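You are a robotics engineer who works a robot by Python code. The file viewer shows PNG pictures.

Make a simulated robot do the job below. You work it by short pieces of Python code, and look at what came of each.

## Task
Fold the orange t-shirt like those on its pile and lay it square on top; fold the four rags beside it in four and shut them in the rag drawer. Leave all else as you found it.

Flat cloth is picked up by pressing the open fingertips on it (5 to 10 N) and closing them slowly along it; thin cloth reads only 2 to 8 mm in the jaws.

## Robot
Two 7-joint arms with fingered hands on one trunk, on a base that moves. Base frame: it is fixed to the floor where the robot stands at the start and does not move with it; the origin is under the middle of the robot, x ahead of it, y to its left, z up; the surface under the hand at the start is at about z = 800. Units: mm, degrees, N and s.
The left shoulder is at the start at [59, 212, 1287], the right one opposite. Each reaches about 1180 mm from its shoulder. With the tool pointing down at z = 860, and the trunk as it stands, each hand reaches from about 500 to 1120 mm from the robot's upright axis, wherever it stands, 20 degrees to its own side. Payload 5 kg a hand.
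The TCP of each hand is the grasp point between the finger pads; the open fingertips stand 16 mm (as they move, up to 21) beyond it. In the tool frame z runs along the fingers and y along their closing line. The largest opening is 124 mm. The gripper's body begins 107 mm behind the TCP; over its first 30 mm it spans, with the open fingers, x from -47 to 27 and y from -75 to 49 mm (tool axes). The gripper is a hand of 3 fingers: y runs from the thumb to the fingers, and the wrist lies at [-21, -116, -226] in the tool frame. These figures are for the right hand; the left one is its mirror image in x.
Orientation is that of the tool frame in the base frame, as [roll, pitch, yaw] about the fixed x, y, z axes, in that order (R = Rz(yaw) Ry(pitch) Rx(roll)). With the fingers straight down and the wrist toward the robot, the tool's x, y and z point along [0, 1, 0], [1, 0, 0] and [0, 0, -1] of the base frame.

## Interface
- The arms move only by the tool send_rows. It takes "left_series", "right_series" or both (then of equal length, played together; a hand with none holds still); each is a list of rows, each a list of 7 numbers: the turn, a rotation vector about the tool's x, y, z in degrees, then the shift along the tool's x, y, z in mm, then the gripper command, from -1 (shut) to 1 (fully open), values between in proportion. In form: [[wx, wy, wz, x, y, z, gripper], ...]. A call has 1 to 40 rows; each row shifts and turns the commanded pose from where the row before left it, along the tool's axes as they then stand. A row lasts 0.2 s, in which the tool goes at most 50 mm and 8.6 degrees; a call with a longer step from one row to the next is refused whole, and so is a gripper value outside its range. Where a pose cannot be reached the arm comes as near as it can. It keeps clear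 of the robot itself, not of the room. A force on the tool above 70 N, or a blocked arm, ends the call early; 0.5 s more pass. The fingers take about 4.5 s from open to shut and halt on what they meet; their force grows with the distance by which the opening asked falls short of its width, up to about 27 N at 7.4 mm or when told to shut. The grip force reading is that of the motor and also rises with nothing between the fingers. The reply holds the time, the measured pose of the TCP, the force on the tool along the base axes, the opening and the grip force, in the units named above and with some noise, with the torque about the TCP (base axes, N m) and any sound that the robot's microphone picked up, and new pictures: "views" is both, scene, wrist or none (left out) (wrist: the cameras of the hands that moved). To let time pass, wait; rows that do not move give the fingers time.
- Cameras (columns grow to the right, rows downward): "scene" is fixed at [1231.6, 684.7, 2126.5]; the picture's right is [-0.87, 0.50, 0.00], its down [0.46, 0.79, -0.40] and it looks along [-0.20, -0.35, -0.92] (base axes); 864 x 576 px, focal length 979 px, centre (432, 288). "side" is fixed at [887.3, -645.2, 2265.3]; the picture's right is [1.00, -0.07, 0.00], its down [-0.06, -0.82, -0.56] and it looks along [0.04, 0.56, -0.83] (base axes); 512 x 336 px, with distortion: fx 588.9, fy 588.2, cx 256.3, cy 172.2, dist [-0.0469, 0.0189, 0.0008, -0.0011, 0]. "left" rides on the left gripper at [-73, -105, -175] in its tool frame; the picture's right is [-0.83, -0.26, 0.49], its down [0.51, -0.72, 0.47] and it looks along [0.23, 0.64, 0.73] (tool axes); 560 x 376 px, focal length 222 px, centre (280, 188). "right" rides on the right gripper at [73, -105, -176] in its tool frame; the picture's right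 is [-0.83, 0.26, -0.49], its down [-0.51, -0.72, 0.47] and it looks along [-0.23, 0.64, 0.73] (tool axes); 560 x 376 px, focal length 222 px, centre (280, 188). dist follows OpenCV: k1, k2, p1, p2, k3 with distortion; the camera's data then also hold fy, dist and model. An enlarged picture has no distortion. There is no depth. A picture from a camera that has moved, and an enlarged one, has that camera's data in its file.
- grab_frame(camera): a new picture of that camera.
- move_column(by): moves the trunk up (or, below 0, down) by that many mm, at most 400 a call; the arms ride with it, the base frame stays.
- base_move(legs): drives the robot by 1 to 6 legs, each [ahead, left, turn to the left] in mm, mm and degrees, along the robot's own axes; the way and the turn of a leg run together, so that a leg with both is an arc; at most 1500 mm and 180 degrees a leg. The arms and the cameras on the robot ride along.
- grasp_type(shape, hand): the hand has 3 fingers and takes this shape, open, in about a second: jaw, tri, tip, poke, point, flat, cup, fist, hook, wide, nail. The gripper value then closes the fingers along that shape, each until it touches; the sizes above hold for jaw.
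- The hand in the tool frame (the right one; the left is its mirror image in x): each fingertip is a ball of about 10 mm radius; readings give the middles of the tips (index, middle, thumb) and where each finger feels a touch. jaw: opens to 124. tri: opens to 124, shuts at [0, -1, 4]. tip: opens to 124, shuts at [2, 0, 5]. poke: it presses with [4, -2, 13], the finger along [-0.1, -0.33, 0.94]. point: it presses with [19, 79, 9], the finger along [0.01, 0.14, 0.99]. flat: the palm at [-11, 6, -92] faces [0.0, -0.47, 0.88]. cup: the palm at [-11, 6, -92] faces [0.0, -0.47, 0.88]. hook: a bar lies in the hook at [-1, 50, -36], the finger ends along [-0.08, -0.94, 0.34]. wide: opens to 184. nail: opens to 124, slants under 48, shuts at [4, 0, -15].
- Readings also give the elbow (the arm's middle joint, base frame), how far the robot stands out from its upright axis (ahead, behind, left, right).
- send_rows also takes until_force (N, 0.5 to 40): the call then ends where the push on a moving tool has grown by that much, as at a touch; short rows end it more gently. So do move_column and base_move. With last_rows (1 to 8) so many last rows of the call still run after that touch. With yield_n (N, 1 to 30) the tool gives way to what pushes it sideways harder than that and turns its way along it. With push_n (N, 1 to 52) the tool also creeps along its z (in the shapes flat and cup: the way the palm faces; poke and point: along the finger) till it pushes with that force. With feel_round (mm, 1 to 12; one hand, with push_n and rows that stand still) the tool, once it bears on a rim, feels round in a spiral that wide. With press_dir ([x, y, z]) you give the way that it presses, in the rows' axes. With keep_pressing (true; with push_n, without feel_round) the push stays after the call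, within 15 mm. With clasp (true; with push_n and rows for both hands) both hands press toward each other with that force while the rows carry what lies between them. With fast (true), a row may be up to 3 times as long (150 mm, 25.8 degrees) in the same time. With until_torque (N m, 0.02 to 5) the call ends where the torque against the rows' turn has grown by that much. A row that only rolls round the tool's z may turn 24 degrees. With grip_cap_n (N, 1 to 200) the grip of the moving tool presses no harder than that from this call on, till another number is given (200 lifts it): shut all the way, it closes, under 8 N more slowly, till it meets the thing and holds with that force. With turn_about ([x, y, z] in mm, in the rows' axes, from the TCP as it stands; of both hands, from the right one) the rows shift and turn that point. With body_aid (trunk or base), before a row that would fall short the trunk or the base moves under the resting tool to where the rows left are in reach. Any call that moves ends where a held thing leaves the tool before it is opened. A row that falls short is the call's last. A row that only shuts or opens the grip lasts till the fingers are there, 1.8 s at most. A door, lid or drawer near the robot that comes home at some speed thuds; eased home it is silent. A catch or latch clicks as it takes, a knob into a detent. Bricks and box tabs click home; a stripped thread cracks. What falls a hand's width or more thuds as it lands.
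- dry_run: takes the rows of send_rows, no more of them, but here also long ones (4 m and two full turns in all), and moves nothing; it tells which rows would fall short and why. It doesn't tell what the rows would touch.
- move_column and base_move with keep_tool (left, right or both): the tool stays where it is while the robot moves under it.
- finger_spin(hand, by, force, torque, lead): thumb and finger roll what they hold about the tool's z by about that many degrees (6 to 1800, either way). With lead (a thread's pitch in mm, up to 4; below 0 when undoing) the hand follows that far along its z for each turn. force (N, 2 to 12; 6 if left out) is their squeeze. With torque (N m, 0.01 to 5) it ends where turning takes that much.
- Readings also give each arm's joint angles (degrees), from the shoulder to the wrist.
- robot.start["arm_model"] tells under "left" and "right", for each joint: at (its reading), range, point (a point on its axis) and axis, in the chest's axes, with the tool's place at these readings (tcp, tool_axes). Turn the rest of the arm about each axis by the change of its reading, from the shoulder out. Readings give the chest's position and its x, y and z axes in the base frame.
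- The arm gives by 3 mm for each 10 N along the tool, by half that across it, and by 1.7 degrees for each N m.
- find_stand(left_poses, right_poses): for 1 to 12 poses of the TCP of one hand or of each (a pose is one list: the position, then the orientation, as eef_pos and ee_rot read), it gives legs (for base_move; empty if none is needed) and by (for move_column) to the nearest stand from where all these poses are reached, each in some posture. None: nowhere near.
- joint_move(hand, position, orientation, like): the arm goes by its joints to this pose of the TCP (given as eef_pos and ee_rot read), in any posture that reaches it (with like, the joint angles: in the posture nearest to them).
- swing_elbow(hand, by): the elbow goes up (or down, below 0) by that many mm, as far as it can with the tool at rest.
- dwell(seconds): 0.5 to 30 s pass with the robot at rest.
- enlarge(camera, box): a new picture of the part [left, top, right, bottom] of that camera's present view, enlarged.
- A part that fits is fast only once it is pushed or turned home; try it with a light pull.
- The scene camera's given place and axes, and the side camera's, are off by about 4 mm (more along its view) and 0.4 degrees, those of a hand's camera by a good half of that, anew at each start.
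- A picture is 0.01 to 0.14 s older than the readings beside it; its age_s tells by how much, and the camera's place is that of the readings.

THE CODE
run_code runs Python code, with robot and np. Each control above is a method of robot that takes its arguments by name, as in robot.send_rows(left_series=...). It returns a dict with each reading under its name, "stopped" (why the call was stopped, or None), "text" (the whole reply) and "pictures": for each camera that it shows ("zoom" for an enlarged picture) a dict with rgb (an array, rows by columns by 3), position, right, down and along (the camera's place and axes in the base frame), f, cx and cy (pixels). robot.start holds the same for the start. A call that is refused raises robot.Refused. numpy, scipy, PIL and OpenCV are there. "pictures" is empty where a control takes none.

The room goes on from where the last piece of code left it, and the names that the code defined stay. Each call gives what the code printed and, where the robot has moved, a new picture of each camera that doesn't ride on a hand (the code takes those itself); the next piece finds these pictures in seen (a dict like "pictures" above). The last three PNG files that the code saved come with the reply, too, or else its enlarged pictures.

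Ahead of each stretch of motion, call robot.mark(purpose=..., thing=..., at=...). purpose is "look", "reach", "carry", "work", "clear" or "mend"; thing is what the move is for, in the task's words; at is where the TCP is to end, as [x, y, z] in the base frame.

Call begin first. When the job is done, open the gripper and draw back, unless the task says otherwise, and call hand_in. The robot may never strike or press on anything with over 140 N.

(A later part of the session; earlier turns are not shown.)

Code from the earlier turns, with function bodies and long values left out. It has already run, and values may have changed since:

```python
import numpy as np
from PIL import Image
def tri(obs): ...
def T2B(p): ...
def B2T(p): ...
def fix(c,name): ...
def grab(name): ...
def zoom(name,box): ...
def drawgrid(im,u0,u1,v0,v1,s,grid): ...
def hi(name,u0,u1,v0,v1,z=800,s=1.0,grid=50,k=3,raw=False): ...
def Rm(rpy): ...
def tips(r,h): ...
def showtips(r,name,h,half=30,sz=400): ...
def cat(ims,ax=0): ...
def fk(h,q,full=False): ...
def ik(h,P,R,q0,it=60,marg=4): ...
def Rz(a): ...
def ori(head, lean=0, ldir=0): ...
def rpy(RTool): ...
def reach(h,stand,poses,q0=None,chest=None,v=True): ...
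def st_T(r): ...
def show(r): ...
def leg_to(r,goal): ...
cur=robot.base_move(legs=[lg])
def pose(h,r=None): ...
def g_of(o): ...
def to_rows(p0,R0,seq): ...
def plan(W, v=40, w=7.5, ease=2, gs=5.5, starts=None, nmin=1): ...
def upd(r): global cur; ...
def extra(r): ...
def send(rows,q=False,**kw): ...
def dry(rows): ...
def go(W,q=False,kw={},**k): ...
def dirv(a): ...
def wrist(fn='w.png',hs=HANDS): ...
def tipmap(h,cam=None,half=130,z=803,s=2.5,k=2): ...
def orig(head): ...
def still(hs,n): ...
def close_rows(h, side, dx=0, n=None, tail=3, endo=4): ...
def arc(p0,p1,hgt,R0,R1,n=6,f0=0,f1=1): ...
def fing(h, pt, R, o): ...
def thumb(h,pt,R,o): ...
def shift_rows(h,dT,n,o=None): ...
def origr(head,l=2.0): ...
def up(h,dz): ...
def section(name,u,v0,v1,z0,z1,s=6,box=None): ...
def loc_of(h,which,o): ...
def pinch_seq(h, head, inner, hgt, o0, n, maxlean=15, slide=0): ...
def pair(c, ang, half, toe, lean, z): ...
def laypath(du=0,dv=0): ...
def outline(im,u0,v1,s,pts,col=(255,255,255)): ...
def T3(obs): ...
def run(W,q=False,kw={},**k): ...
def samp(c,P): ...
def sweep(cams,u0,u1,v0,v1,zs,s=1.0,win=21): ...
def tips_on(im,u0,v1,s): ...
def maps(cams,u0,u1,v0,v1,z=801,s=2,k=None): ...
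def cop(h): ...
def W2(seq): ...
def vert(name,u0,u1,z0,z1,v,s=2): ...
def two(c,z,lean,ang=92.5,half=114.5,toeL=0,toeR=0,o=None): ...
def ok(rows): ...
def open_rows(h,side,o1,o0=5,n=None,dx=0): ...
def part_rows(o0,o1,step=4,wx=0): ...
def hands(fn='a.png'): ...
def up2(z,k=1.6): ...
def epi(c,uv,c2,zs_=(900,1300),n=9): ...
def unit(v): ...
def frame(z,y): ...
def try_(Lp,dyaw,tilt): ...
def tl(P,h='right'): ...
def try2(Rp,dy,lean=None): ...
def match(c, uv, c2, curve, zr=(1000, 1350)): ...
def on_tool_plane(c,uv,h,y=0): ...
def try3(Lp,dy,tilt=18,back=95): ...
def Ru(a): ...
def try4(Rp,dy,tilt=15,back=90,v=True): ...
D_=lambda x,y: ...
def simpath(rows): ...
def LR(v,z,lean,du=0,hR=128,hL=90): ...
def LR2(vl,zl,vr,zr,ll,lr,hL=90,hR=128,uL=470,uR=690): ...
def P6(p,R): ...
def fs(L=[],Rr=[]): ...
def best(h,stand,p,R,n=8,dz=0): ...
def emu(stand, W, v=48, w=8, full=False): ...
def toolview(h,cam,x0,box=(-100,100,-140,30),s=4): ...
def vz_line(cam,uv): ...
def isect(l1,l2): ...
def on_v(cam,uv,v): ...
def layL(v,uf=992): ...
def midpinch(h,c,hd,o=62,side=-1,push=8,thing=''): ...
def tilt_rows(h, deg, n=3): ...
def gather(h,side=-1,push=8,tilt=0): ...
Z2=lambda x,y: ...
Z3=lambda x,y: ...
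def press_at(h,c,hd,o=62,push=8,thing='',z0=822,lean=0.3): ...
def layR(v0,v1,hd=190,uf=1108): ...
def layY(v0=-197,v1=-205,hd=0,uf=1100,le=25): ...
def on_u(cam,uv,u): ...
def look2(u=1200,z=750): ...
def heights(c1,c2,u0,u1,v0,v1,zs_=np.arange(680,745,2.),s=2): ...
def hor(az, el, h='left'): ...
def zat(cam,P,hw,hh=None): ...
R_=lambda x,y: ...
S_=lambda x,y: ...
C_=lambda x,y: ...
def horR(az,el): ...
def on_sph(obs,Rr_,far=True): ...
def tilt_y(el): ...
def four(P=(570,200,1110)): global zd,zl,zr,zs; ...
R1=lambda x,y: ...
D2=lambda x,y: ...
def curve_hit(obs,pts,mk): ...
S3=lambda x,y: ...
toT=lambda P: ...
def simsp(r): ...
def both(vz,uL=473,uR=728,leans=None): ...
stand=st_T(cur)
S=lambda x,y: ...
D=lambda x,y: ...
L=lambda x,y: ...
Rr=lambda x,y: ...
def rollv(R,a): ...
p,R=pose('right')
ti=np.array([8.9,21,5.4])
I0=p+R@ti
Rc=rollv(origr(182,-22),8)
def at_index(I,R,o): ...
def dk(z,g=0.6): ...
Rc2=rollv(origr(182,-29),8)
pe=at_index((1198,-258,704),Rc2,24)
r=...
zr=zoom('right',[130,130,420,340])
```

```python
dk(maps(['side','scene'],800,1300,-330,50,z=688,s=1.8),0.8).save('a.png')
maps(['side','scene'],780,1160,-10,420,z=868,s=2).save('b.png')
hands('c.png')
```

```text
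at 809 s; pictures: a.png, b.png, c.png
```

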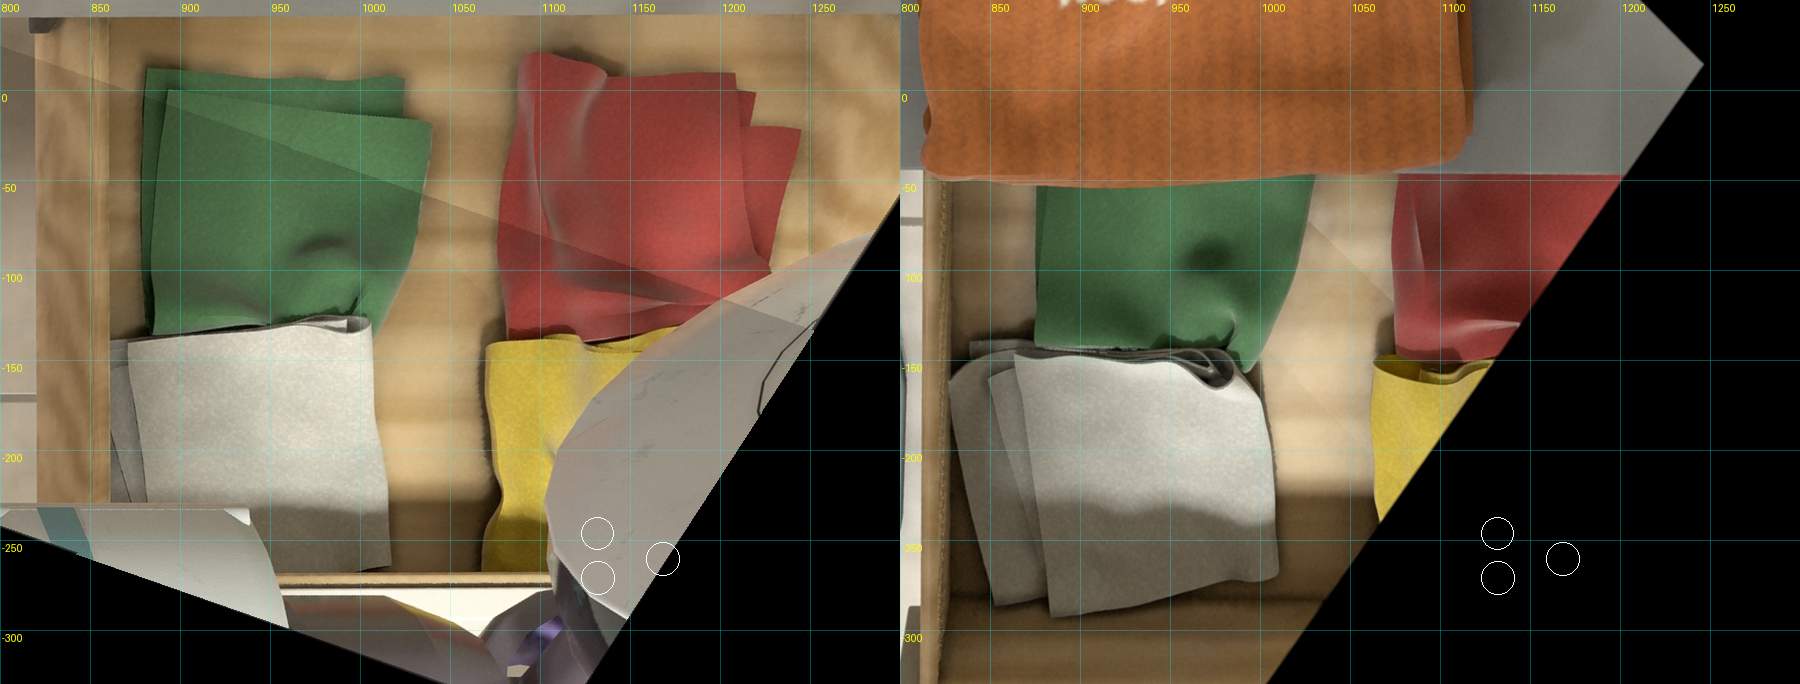

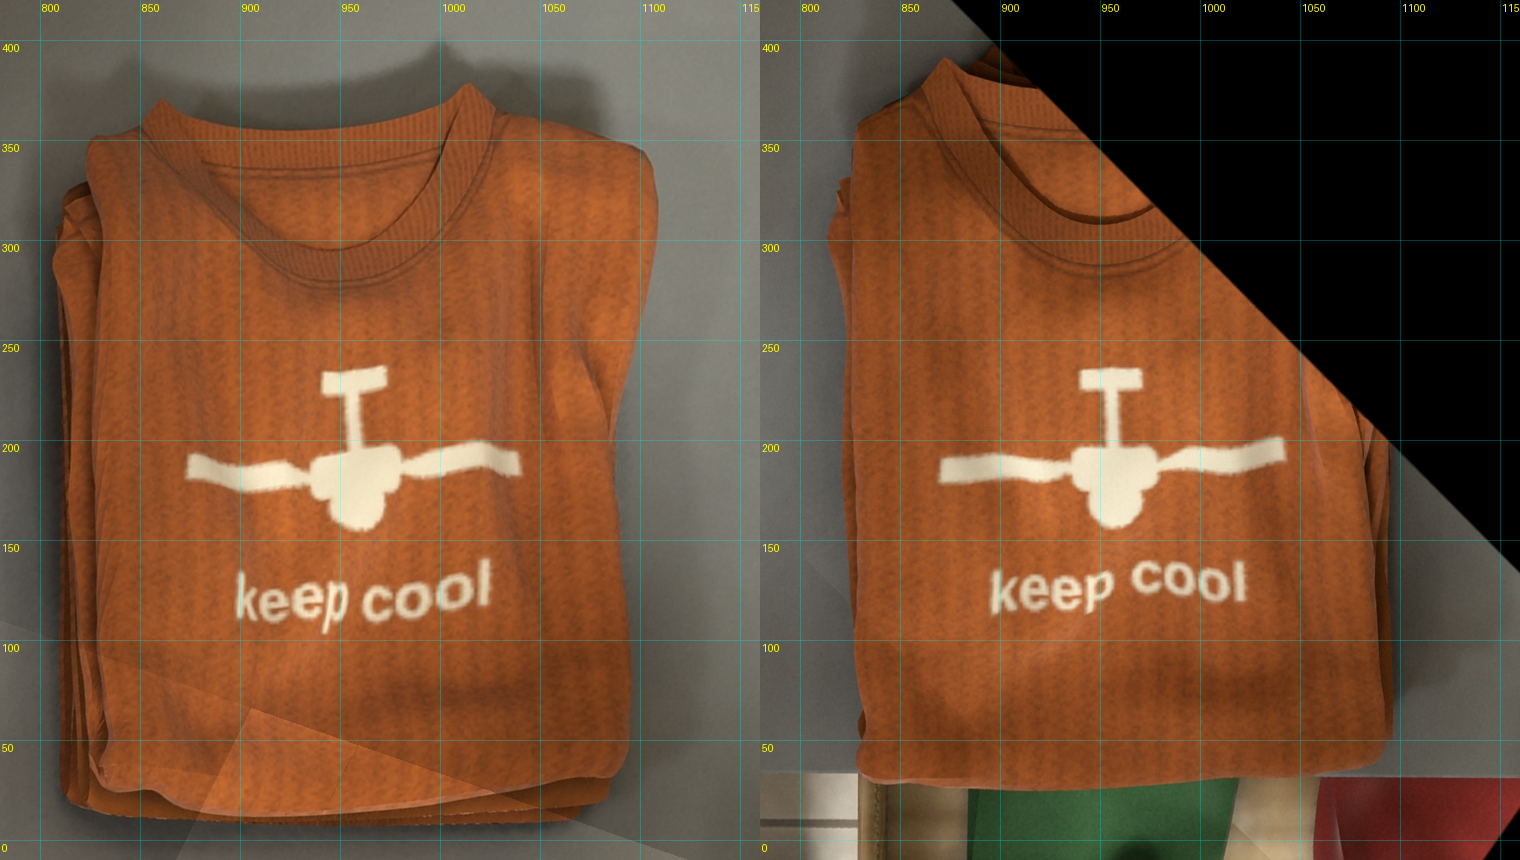

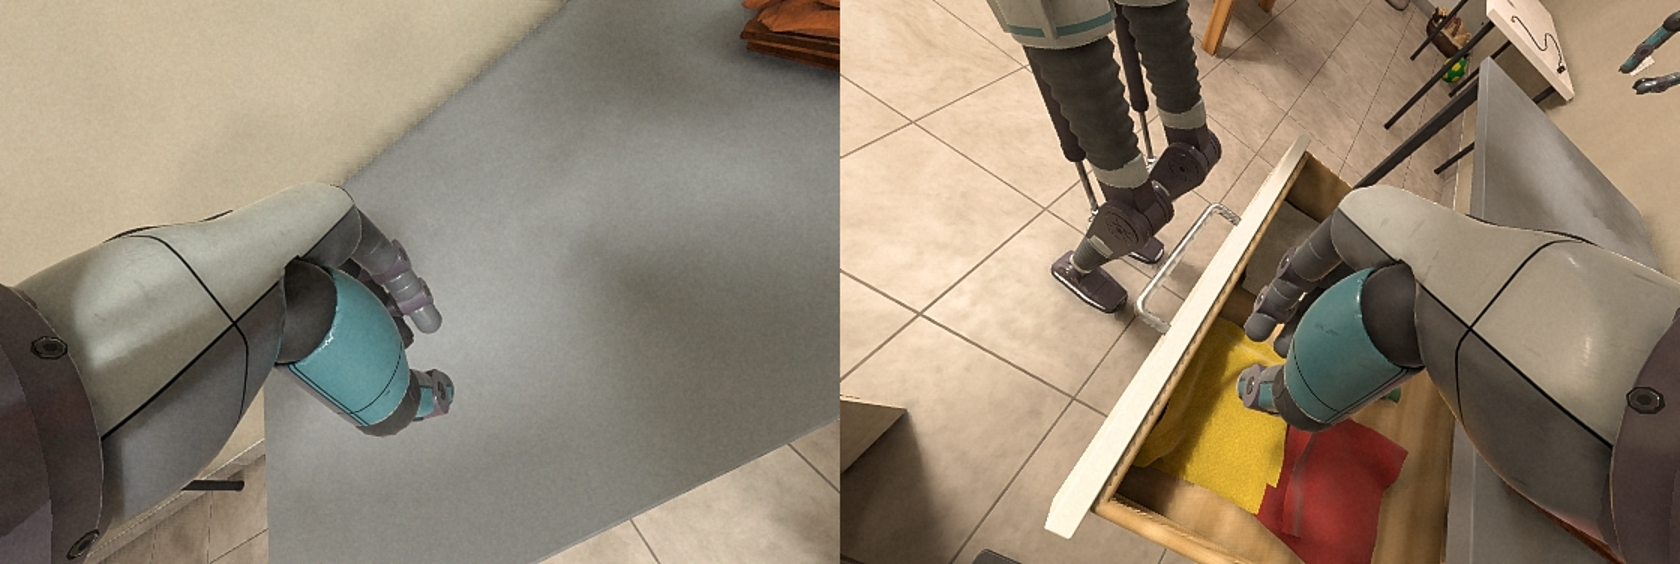

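```python
q=cur['right_joint angles']
def rv(hd,l,a): return rollv(origr(hd,l),a)
A=[((1185,-305,822),rv(184,0,3)),((1195,-345,790),rv(184,2,0)),((1195,-352,742),rv(184,2,-5)),((1195,-335,735),rv(184,2,-8)),((1195,-200,735),rv(180,2,-20)),((1195,-20,730),rv(175,2,-38))]
reach('right',stand,A,q0=q); print(emu(stand,{'right':[(p_,R_,None) for p_,R_ in A]},full=True))
print()
ql=cur['left_joint angles']
Bp=[((480,-60,960),ori(60)),((680,-250,860),ori(20)),((800,-350,770),origr(5,10)),((850,-340,740),origr(5,15)),((850,-200,740),origr(30,25)),((850,-20,735),origr(60,40))]
reach('left',stand,Bp,q0=ql)
print(cur['stands out'])
```

```text
right [1185 -305  822] err 0 0 [  82.  103. -103.  131.  -68.   46.   90.] elbow [1475. -565. 1319.]
right [1195 -345  790] err 0 0 [  80.  106. -110.  130.  -64.   39.   78.] elbow [1471. -584. 1328.]
right [1195 -352  742] err 0 0 [  80.  103. -117.  127.  -62.   30.   68.] elbow [1475. -566. 1313.]
right [1195 -335  735] err 0 0 [  81.  102. -118.  126.  -60.   27.   65.] elbow [1476. -560. 1306.]
right [1195 -200  735] err 0 0 [  88.   95. -119.  121.  -48.   20.   56.] elbow [1481. -511. 1274.]
right [1195  -20  730] err 0 0 [  80.   82. -106.  108.    7.   14.    1.] elbow [1472. -420. 1226.]
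(11, 'every row is in reach')

left [480 -60 960] err 0 0 [ 115.   91. -109.  138.   61.  -45.   27.] elbow [ 100. -459. 1276.]
left [ 680 -250  860] err 55 8 [ 105.   66. -125.  140.   52.  -28.   12.] elbow [ 153. -274. 1235.]
left [ 800 -350  770] err 23 2 [  69.   53. -112.  140.   11.  -33.   25.] elbow [ 219. -269. 1059.]
left [ 850 -340  740] err 0 0 [  63.   48. -108.  137.    5.  -34.   28.] elbow [ 248. -273. 1015.]
left [ 850 -200  740] err 0 0 [ 45.  50. -84. 130. -14. -30.  49.] elbow [ 237. -356.  977.]
left [850 -20 735] err 0 0 [ 26.  33. -56. 116. -45. -32.  70.] elbow [ 340. -444.  873.]
[740.0, 260.0, 760.0, 770.0]
at 809 s; pictures: scene, side
```

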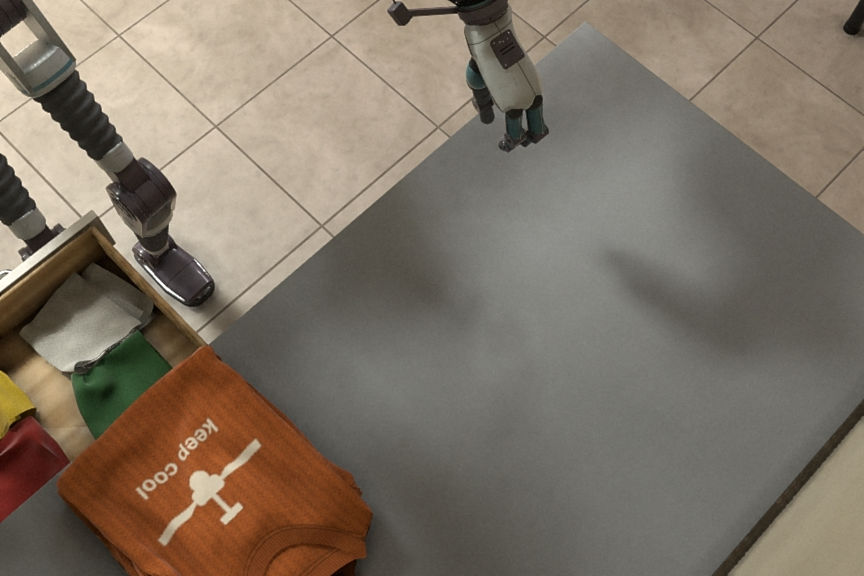

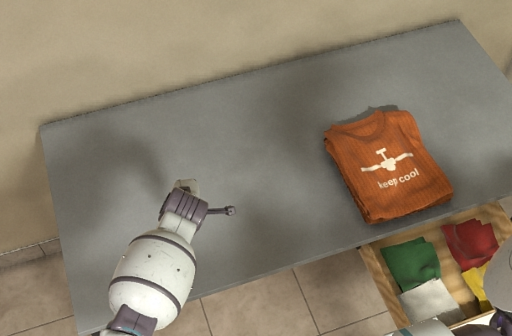

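```python
A=[((1180,-305,826),rv(184,-9,3),10),((1203,-343,806),rv(184,-10,0),6),((1210,-353,770),rv(184,-10,-3),4),((1212,-349,738),rv(184,-10,-7),4)]
reach('right',stand,[(a,b) for a,b,_ in A],q0=q)
r=plan({'right':A},v=22); print(ok(r))
print(emu(stand,{'right':A+[((1212,-200,730),rv(182,-8,-22),None),((1212,-20,724),rv(180,-6,-36),None)]},full=True))
reach('right',stand,[(a,b) for a,b,_ in A]+[((1212,-200,730),rv(182,-8,-22)),((1212,-20,724),rv(180,-6,-36))],q0=q)
```

```text
right [1180 -305  826] err 0 0 [  81.  102. -101.  137.  -85.   47.  107.] elbow [1476. -558. 1316.]
right [1203 -343  806] err 0 0 [  79.  107. -106.  137.  -89.   40.  102.] elbow [1469. -590. 1339.]
right [1210 -353  770] err 0 0 [  77.  106. -111.  135.  -92.   32.   99.] elbow [1471. -582. 1333.]
right [1212 -349  738] err 0 0 [  76.  103. -114.  132.  -97.   25.   99.] elbow [1475. -566. 1320.]
(True, 'every row is in reach')
(11, 'every row is in reach')
right [1180 -305  826] err 0 0 [  81.  102. -101.  137.  -85.   47.  107.] elbow [1476. -558. 1316.]
right [1203 -343  806] err 0 0 [  79.  107. -106.  137.  -89.   40.  102.] elbow [1469. -590. 1339.]
right [1210 -353  770] err 0 0 [  77.  106. -111.  135.  -92.   32.   99.] elbow [1471. -582. 1333.]
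right [1212 -349  738] err 0 0 [  76.  103. -114.  132.  -97.   25.   99.] elbow [1475. -566. 1320.]
right [1212 -200  730] err 0 0 [  81.   95. -112.  125.  -91.   15.   94.] elbow [1481. -511. 1280.]
right [1212  -20  724] err 0 0 [  76.   83. -100.  110.  -56.    8.   61.] elbow [1472. -423. 1225.]
at 809 s; pictures: scene, side
```

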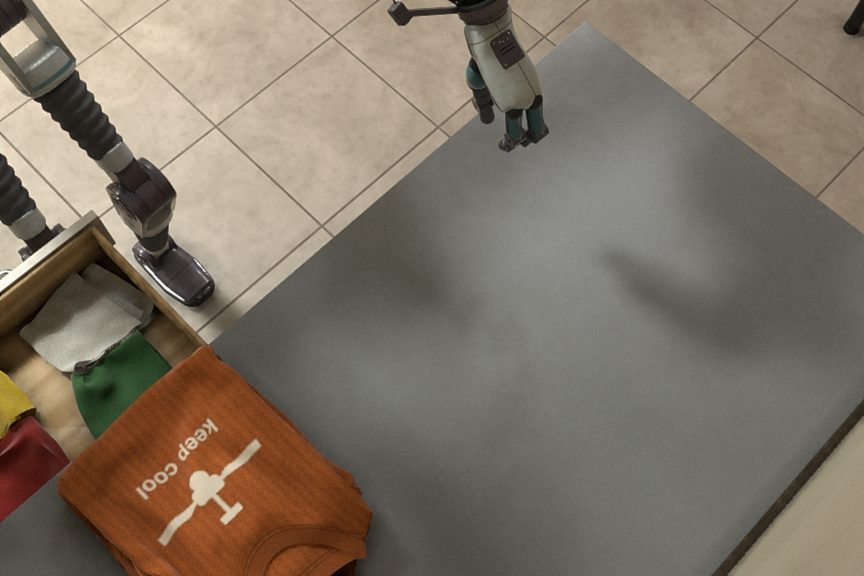

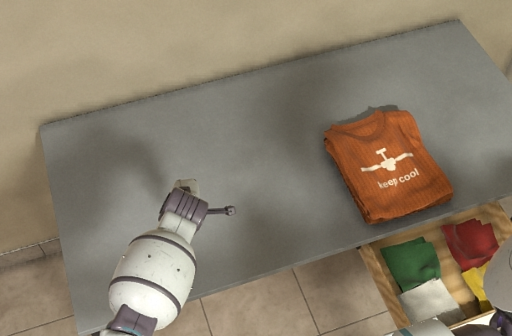

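```python
A=[((1175,-305,824),rv(184,-8,8),10),((1196,-345,804),rv(184,-8,9),6),((1203,-357,772),rv(184,-8,5),4),((1205,-350,738),rv(184,-8,-3),4)]
reach('right',stand,[(a,b) for a,b,_ in A],q0=q)
r=plan({'right':A},v=20); print(ok(r))
robot.mark(purpose='reach',thing='rag drawer',at=list(T2B(np.array([1205,-345,738.])).round()))
send(r)
dk(up2(zoom('right',[100,100,460,340]),1.8),0.8).save('a.png')
```

```text
right [1175 -305  824] err 0 0 [  82.  100. -100.  134.  -81.   51.  108.] elbow [1479. -538. 1304.]
right [1196 -345  804] err 0 0 [  79.  103. -104.  134.  -81.   48.  103.] elbow [1476. -559. 1318.]
right [1203 -357  772] err 0 0 [  77.  103. -108.  132.  -84.   40.   99.] elbow [1475. -561. 1319.]
right [1205 -350  738] err 0 0 [  76.  102. -113.  131.  -89.   29.   96.] elbow [1477. -555. 1313.]
(True, 'every row is in reach')
  >> ["right joints allow a turn about the tool's z of: [50.0, -180.0]"]
t=811.8 stopped: None stand [ 789.5 -549.    89.7] chest z 1293.0
  left [359.6 120.2 998.3] head 85 z [ 0.   -0.01 -1.  ] F [ 0.3  0.6 -0.3] open 25.7 gf 0.0 q [119, 81, -105, 115, 65, -51, 39] el [ 113. -374. 1288.]
  right [1204.3 -350.9  738.1] head -177 z [ 0.14  0.06 -0.99] F [-0.5 -0.7 -0.3] open 4.2 gf 0.1 q [76, 102, -113, 132, -90, 28, 97] el [1478. -552. 1314.]
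at 812 s; pictures: scene, side, a.png
```

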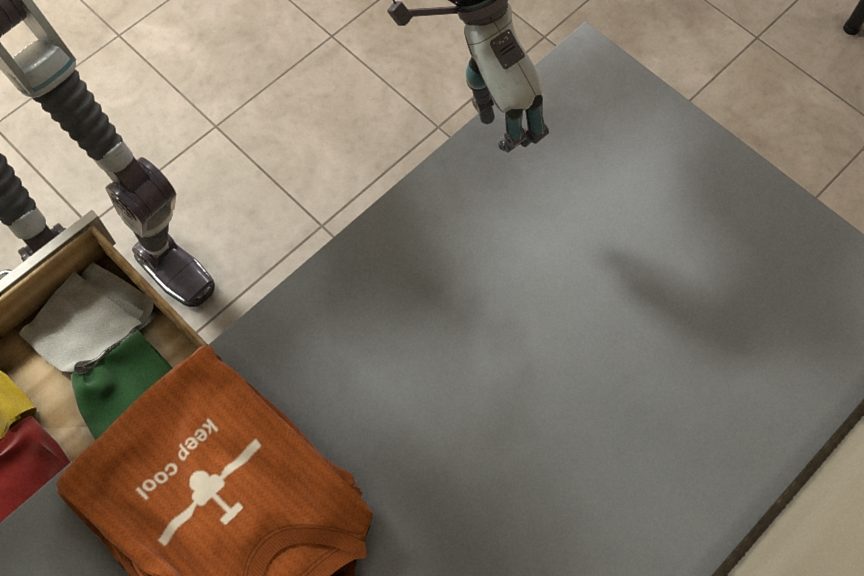

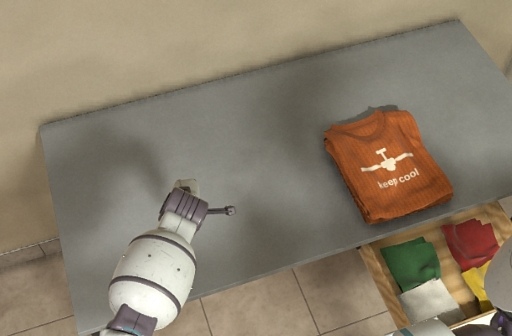

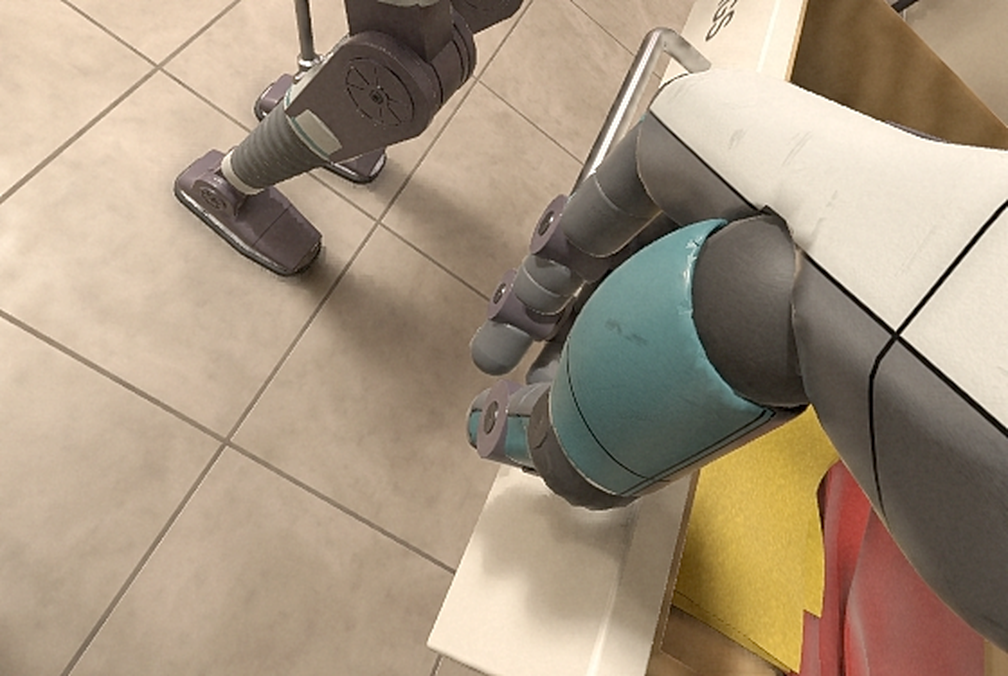

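```python
robot.mark(purpose='work',thing='rag drawer',at=list(T2B(np.array([1205,-22,724.])).round()))
P_=[((1205,-325,736),rv(183,-8,-6),None),((1205,-200,730),rv(181,-11,-19),None),((1205,-62,725),rv(180,-14,-32),None)]
r=plan({'right':P_},v=16,ease=4); print(len(r['right']),ok(r))
send(r)
dk(up2(zoom('right',[100,100,460,340]),1.8),0.8).save('a.png')
```

```text
23 (True, 'every row is in reach')
  >> ['right_touch: [-, [-20.8, 8.0, 16.0], -]', "right joints allow a turn about the tool's z of: [0.0, 0.0]"]
t=816.6 stopped: None stand [ 789.5 -548.9   89.7] chest z 1291.9
  left [359.5 120.  998.4] head 85 z [ 0.   -0.01 -1.  ] F [ 0.4  0.4 -0.2] open 25.7 gf 0.1 q [119, 81, -105, 115, 65, -51, 38] el [ 112. -374. 1287.]
  right [1204.1  -63.   726. ] head 173 z [ 0.24  0.51 -0.82] F [-1.2 -3.1 -0.2] open 4.6 gf 0.1 q [79, 85, -103, 119, -136, 13, 141] el [1477. -434. 1236.]
at 817 s; pictures: scene, side, a.png
```

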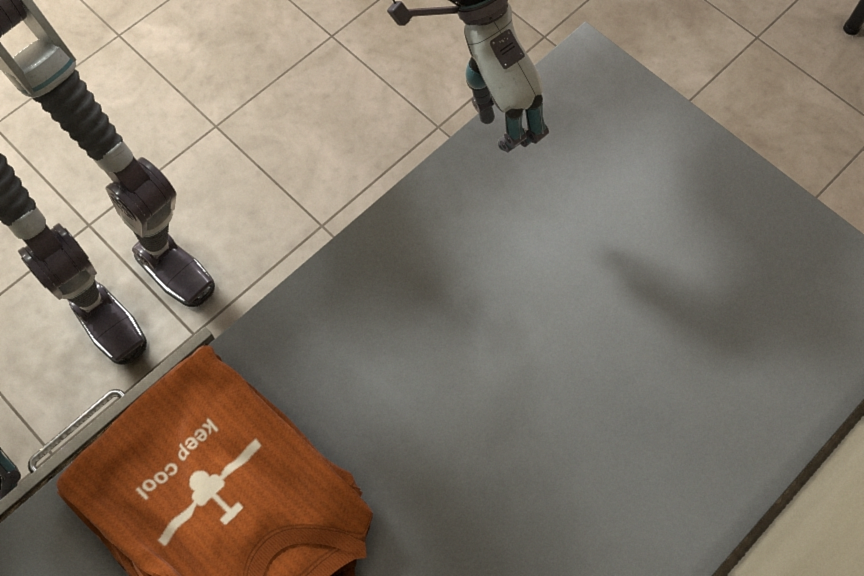

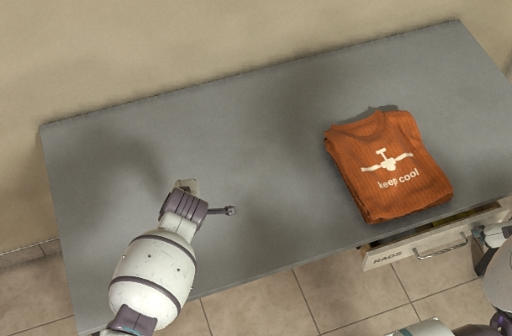

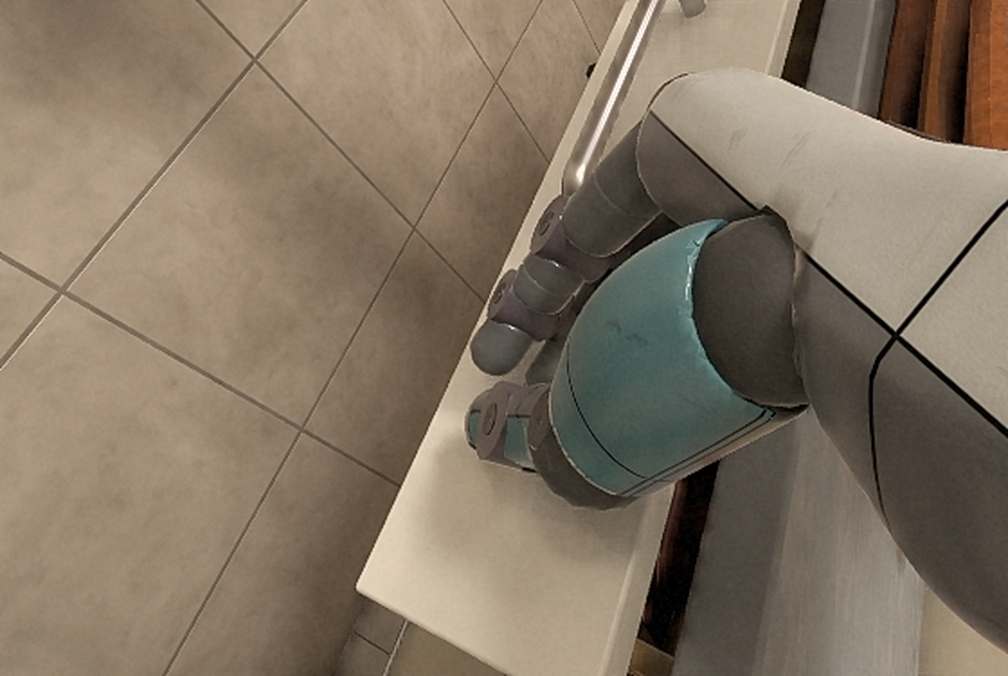

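```python
r=plan({'right':[((1205,-8,724),rv(180,-13,-35),None)]},v=5,ease=1); print(len(r['right']),ok(r))
res=send(r,until_force=7); print(res['text'][:300])
dk(up2(zoom('right',[100,100,460,340]),1.8),0.8).save('a.png')
```

```text
12 (True, 'every row is in reach')
  >> ['right_touch: [-, [-20.5, 7.1, 15.7], -]', "right joints allow a turn about the tool's z of: [0.0, 0.0]", 'heard: thud', "stopped in row 11 (right hand): the force on the tool changed by as much as was asked; the commanded pose now lies on the row's line, as far along as the tool got"]
t=819.3 stopped: stopped in row 11 (right hand): the force on the tool changed by as much as was asked; the commanded pose now lies on the row's line, as far along as the tool got stand [ 789.6 -548.8   89.7] chest z 1291.2
  left [359.6 119.9 998.5] head 85 z [ 0. -0. -1.] F [ 0.2  0.5 -0.5] open 25.7 gf 0.1 q [119, 81, -104, 115, 66, -51, 38] el [ 112. -374. 1286.]
  right [1204.1  -23.4  724.4] head 173 z [ 0.22  0.55 -0.8 ] F [-1.  -6.6 -0.3] open 4.2 gf 0.0 q [83, 82, -107, 116, -137, 11, 143] el [1473. -411. 1227.]
time: 819.3
left_eef_pos: [785.2, 93.5, 998.5]
left_ee_rot: [-179.8, 0.2, -169.5]
left_wrist_force: [0.1, 0.5, -0.5]
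left_torque: [-0.01, 0.03, 0.03]
left_opening: 25.7
left_grip_force: 0.1
left_shape: jaw
left_fingertips: [[-8.1, 22.8, 5.4], [15.2, 23.1, 5.5], [1.0, -24.0, 3.6]]
left_joint angles:
at 819 s; pictures: scene, side, a.png
```

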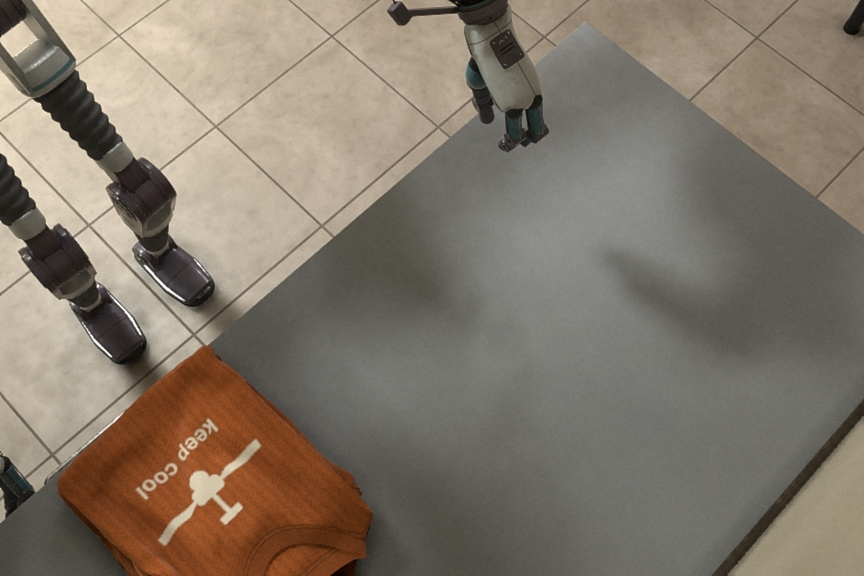

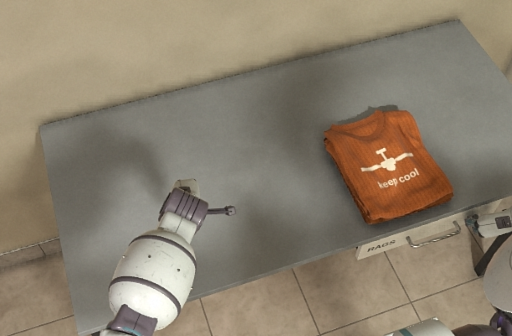

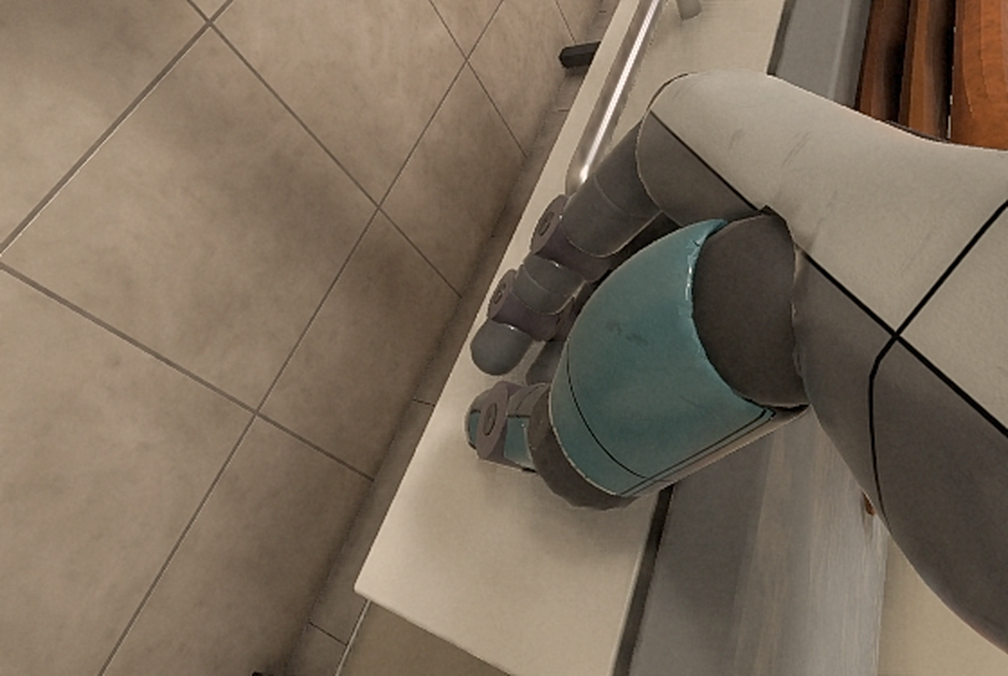

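```python
Wr=[((1206,-75,730),rv(180,-11,-30),12),((1215,-150,810),rv(178,-4,-15),45),((1225,-160,950),ori(176),90)]
Wl=[((359,105,1000),ori(85),36),((355,60,1008),ori(85),60),((350,10,1020),ori(85),90)]
reach('right',stand,[(a,b) for a,b,_ in Wr],q0=cur['right_joint angles'])
r=plan({'right':Wr,'left':Wl},v=28); print(len(r['right']),ok(r))
robot.mark(purpose='clear',thing='rag drawer',at=list(T2B(np.array([1225,-160,950.])).round()))
send(r)
robot.dwell(seconds=1.5)
cat([up2(zat('side',(1040,0,740),90,60),1.7),up2(zoom('right',[140,60,560,340]),1.5)],1).save('a.png')
maps(['side'],780,1160,-10,420,z=868,s=1.6).save('b.png')
# compare the drawer front with the start picture
c0=robot.start['pictures']['side']['rgb']; c1=grab('side')['rgb']
cat([Image.fromarray(x[90:290,300:512]).resize((848,800),Image.BICUBIC) for x in (c0,c1)],1).save('c.png')
```

```text
right [1206  -75  730] err 0 0 [  91.   86. -116.  118. -114.   11.  122.] elbow [1477. -440. 1247.]
right [1215 -150  810] err 0 0 [  99.   97. -113.  123.  -73.   34.   91.] elbow [1480. -527. 1280.]
right [1225 -160  950] err 0 0 [ 106.  101. -100.  124.  -61.   63.  104.] elbow [1477. -554. 1287.]
19 (True, 'every row is in reach')
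  >> ["left joints allow a turn about the tool's z of: [210.0, -130.0]", "right joints allow a turn about the tool's z of: [50.0, -170.0]"]
t=823.7 stopped: None stand [ 789.5 -548.9   89.7] chest z 1291.6
  left [ 349.8   10.4 1019.8] head 85 z [ 0.   -0.01 -1.  ] F [-0.1  0.3 -0.5] open 89.5 gf 0.0 q [123, 95, -105, 128, 65, -56, 37] el [ 100. -485. 1274.]
  right [1225.6 -159.3  949.7] head 176 z [-0.    0.01 -1.  ] F [-0.5 -0.6 -0.7] open 88.0 gf 0.0 q [102, 102, -96, 125, -60, 61, 103] el [1478. -554. 1292.]
at 825 s; pictures: scene, side, a.png, b.png, c.png
```

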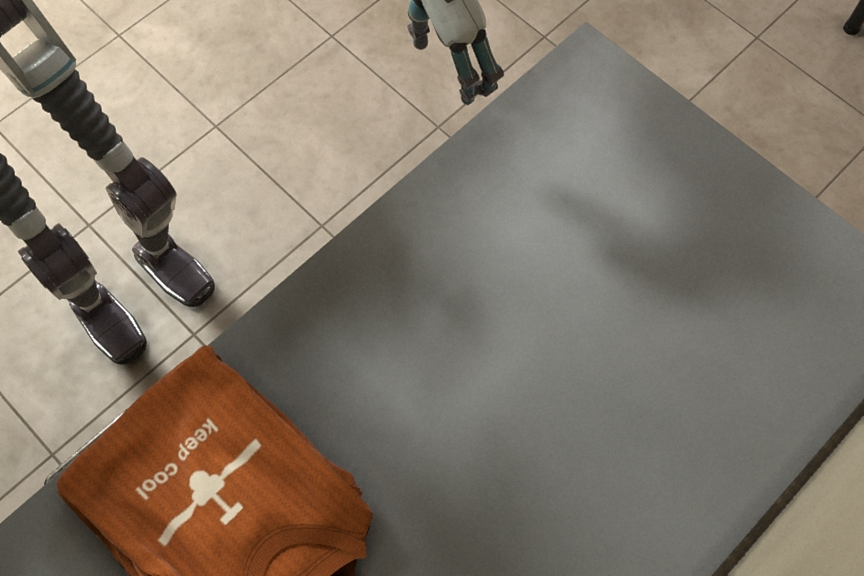

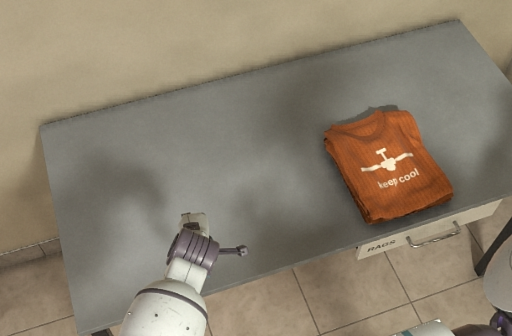

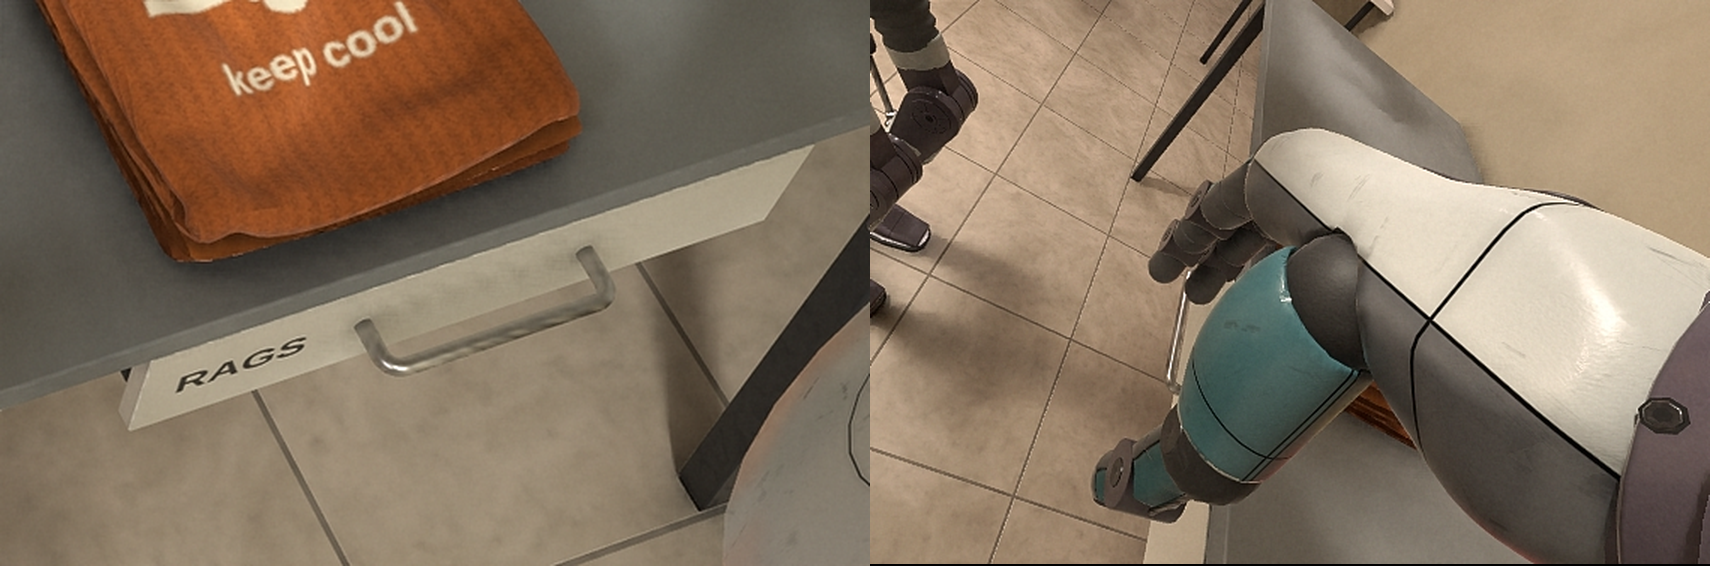

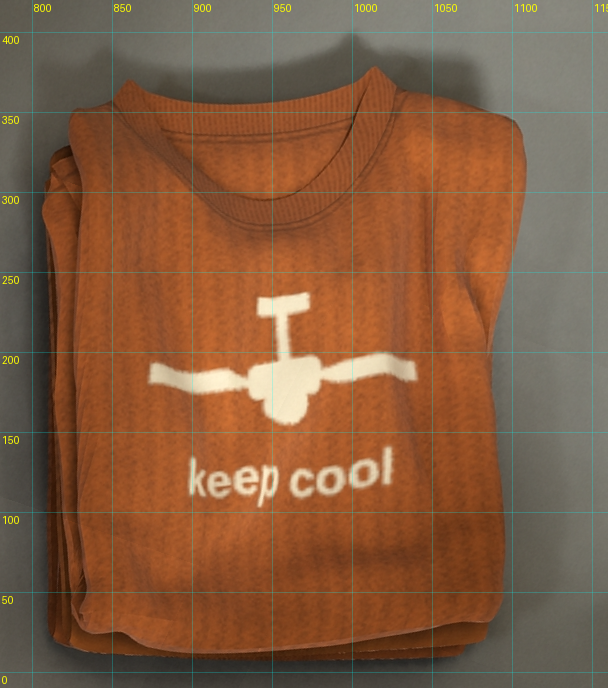

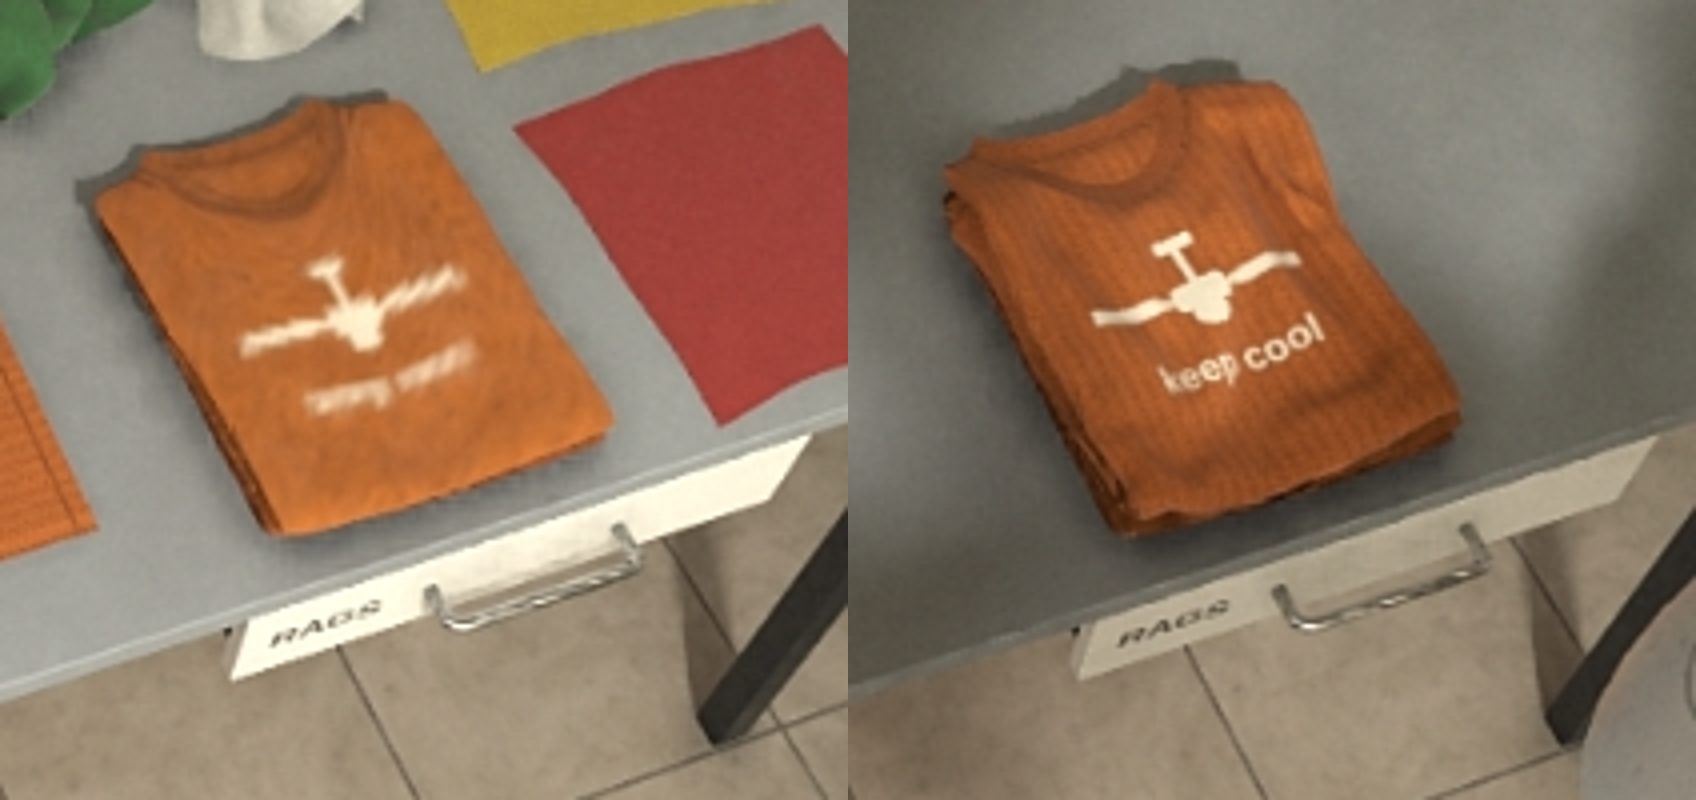

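Request:
hand_in()

```text
Handed in.
```

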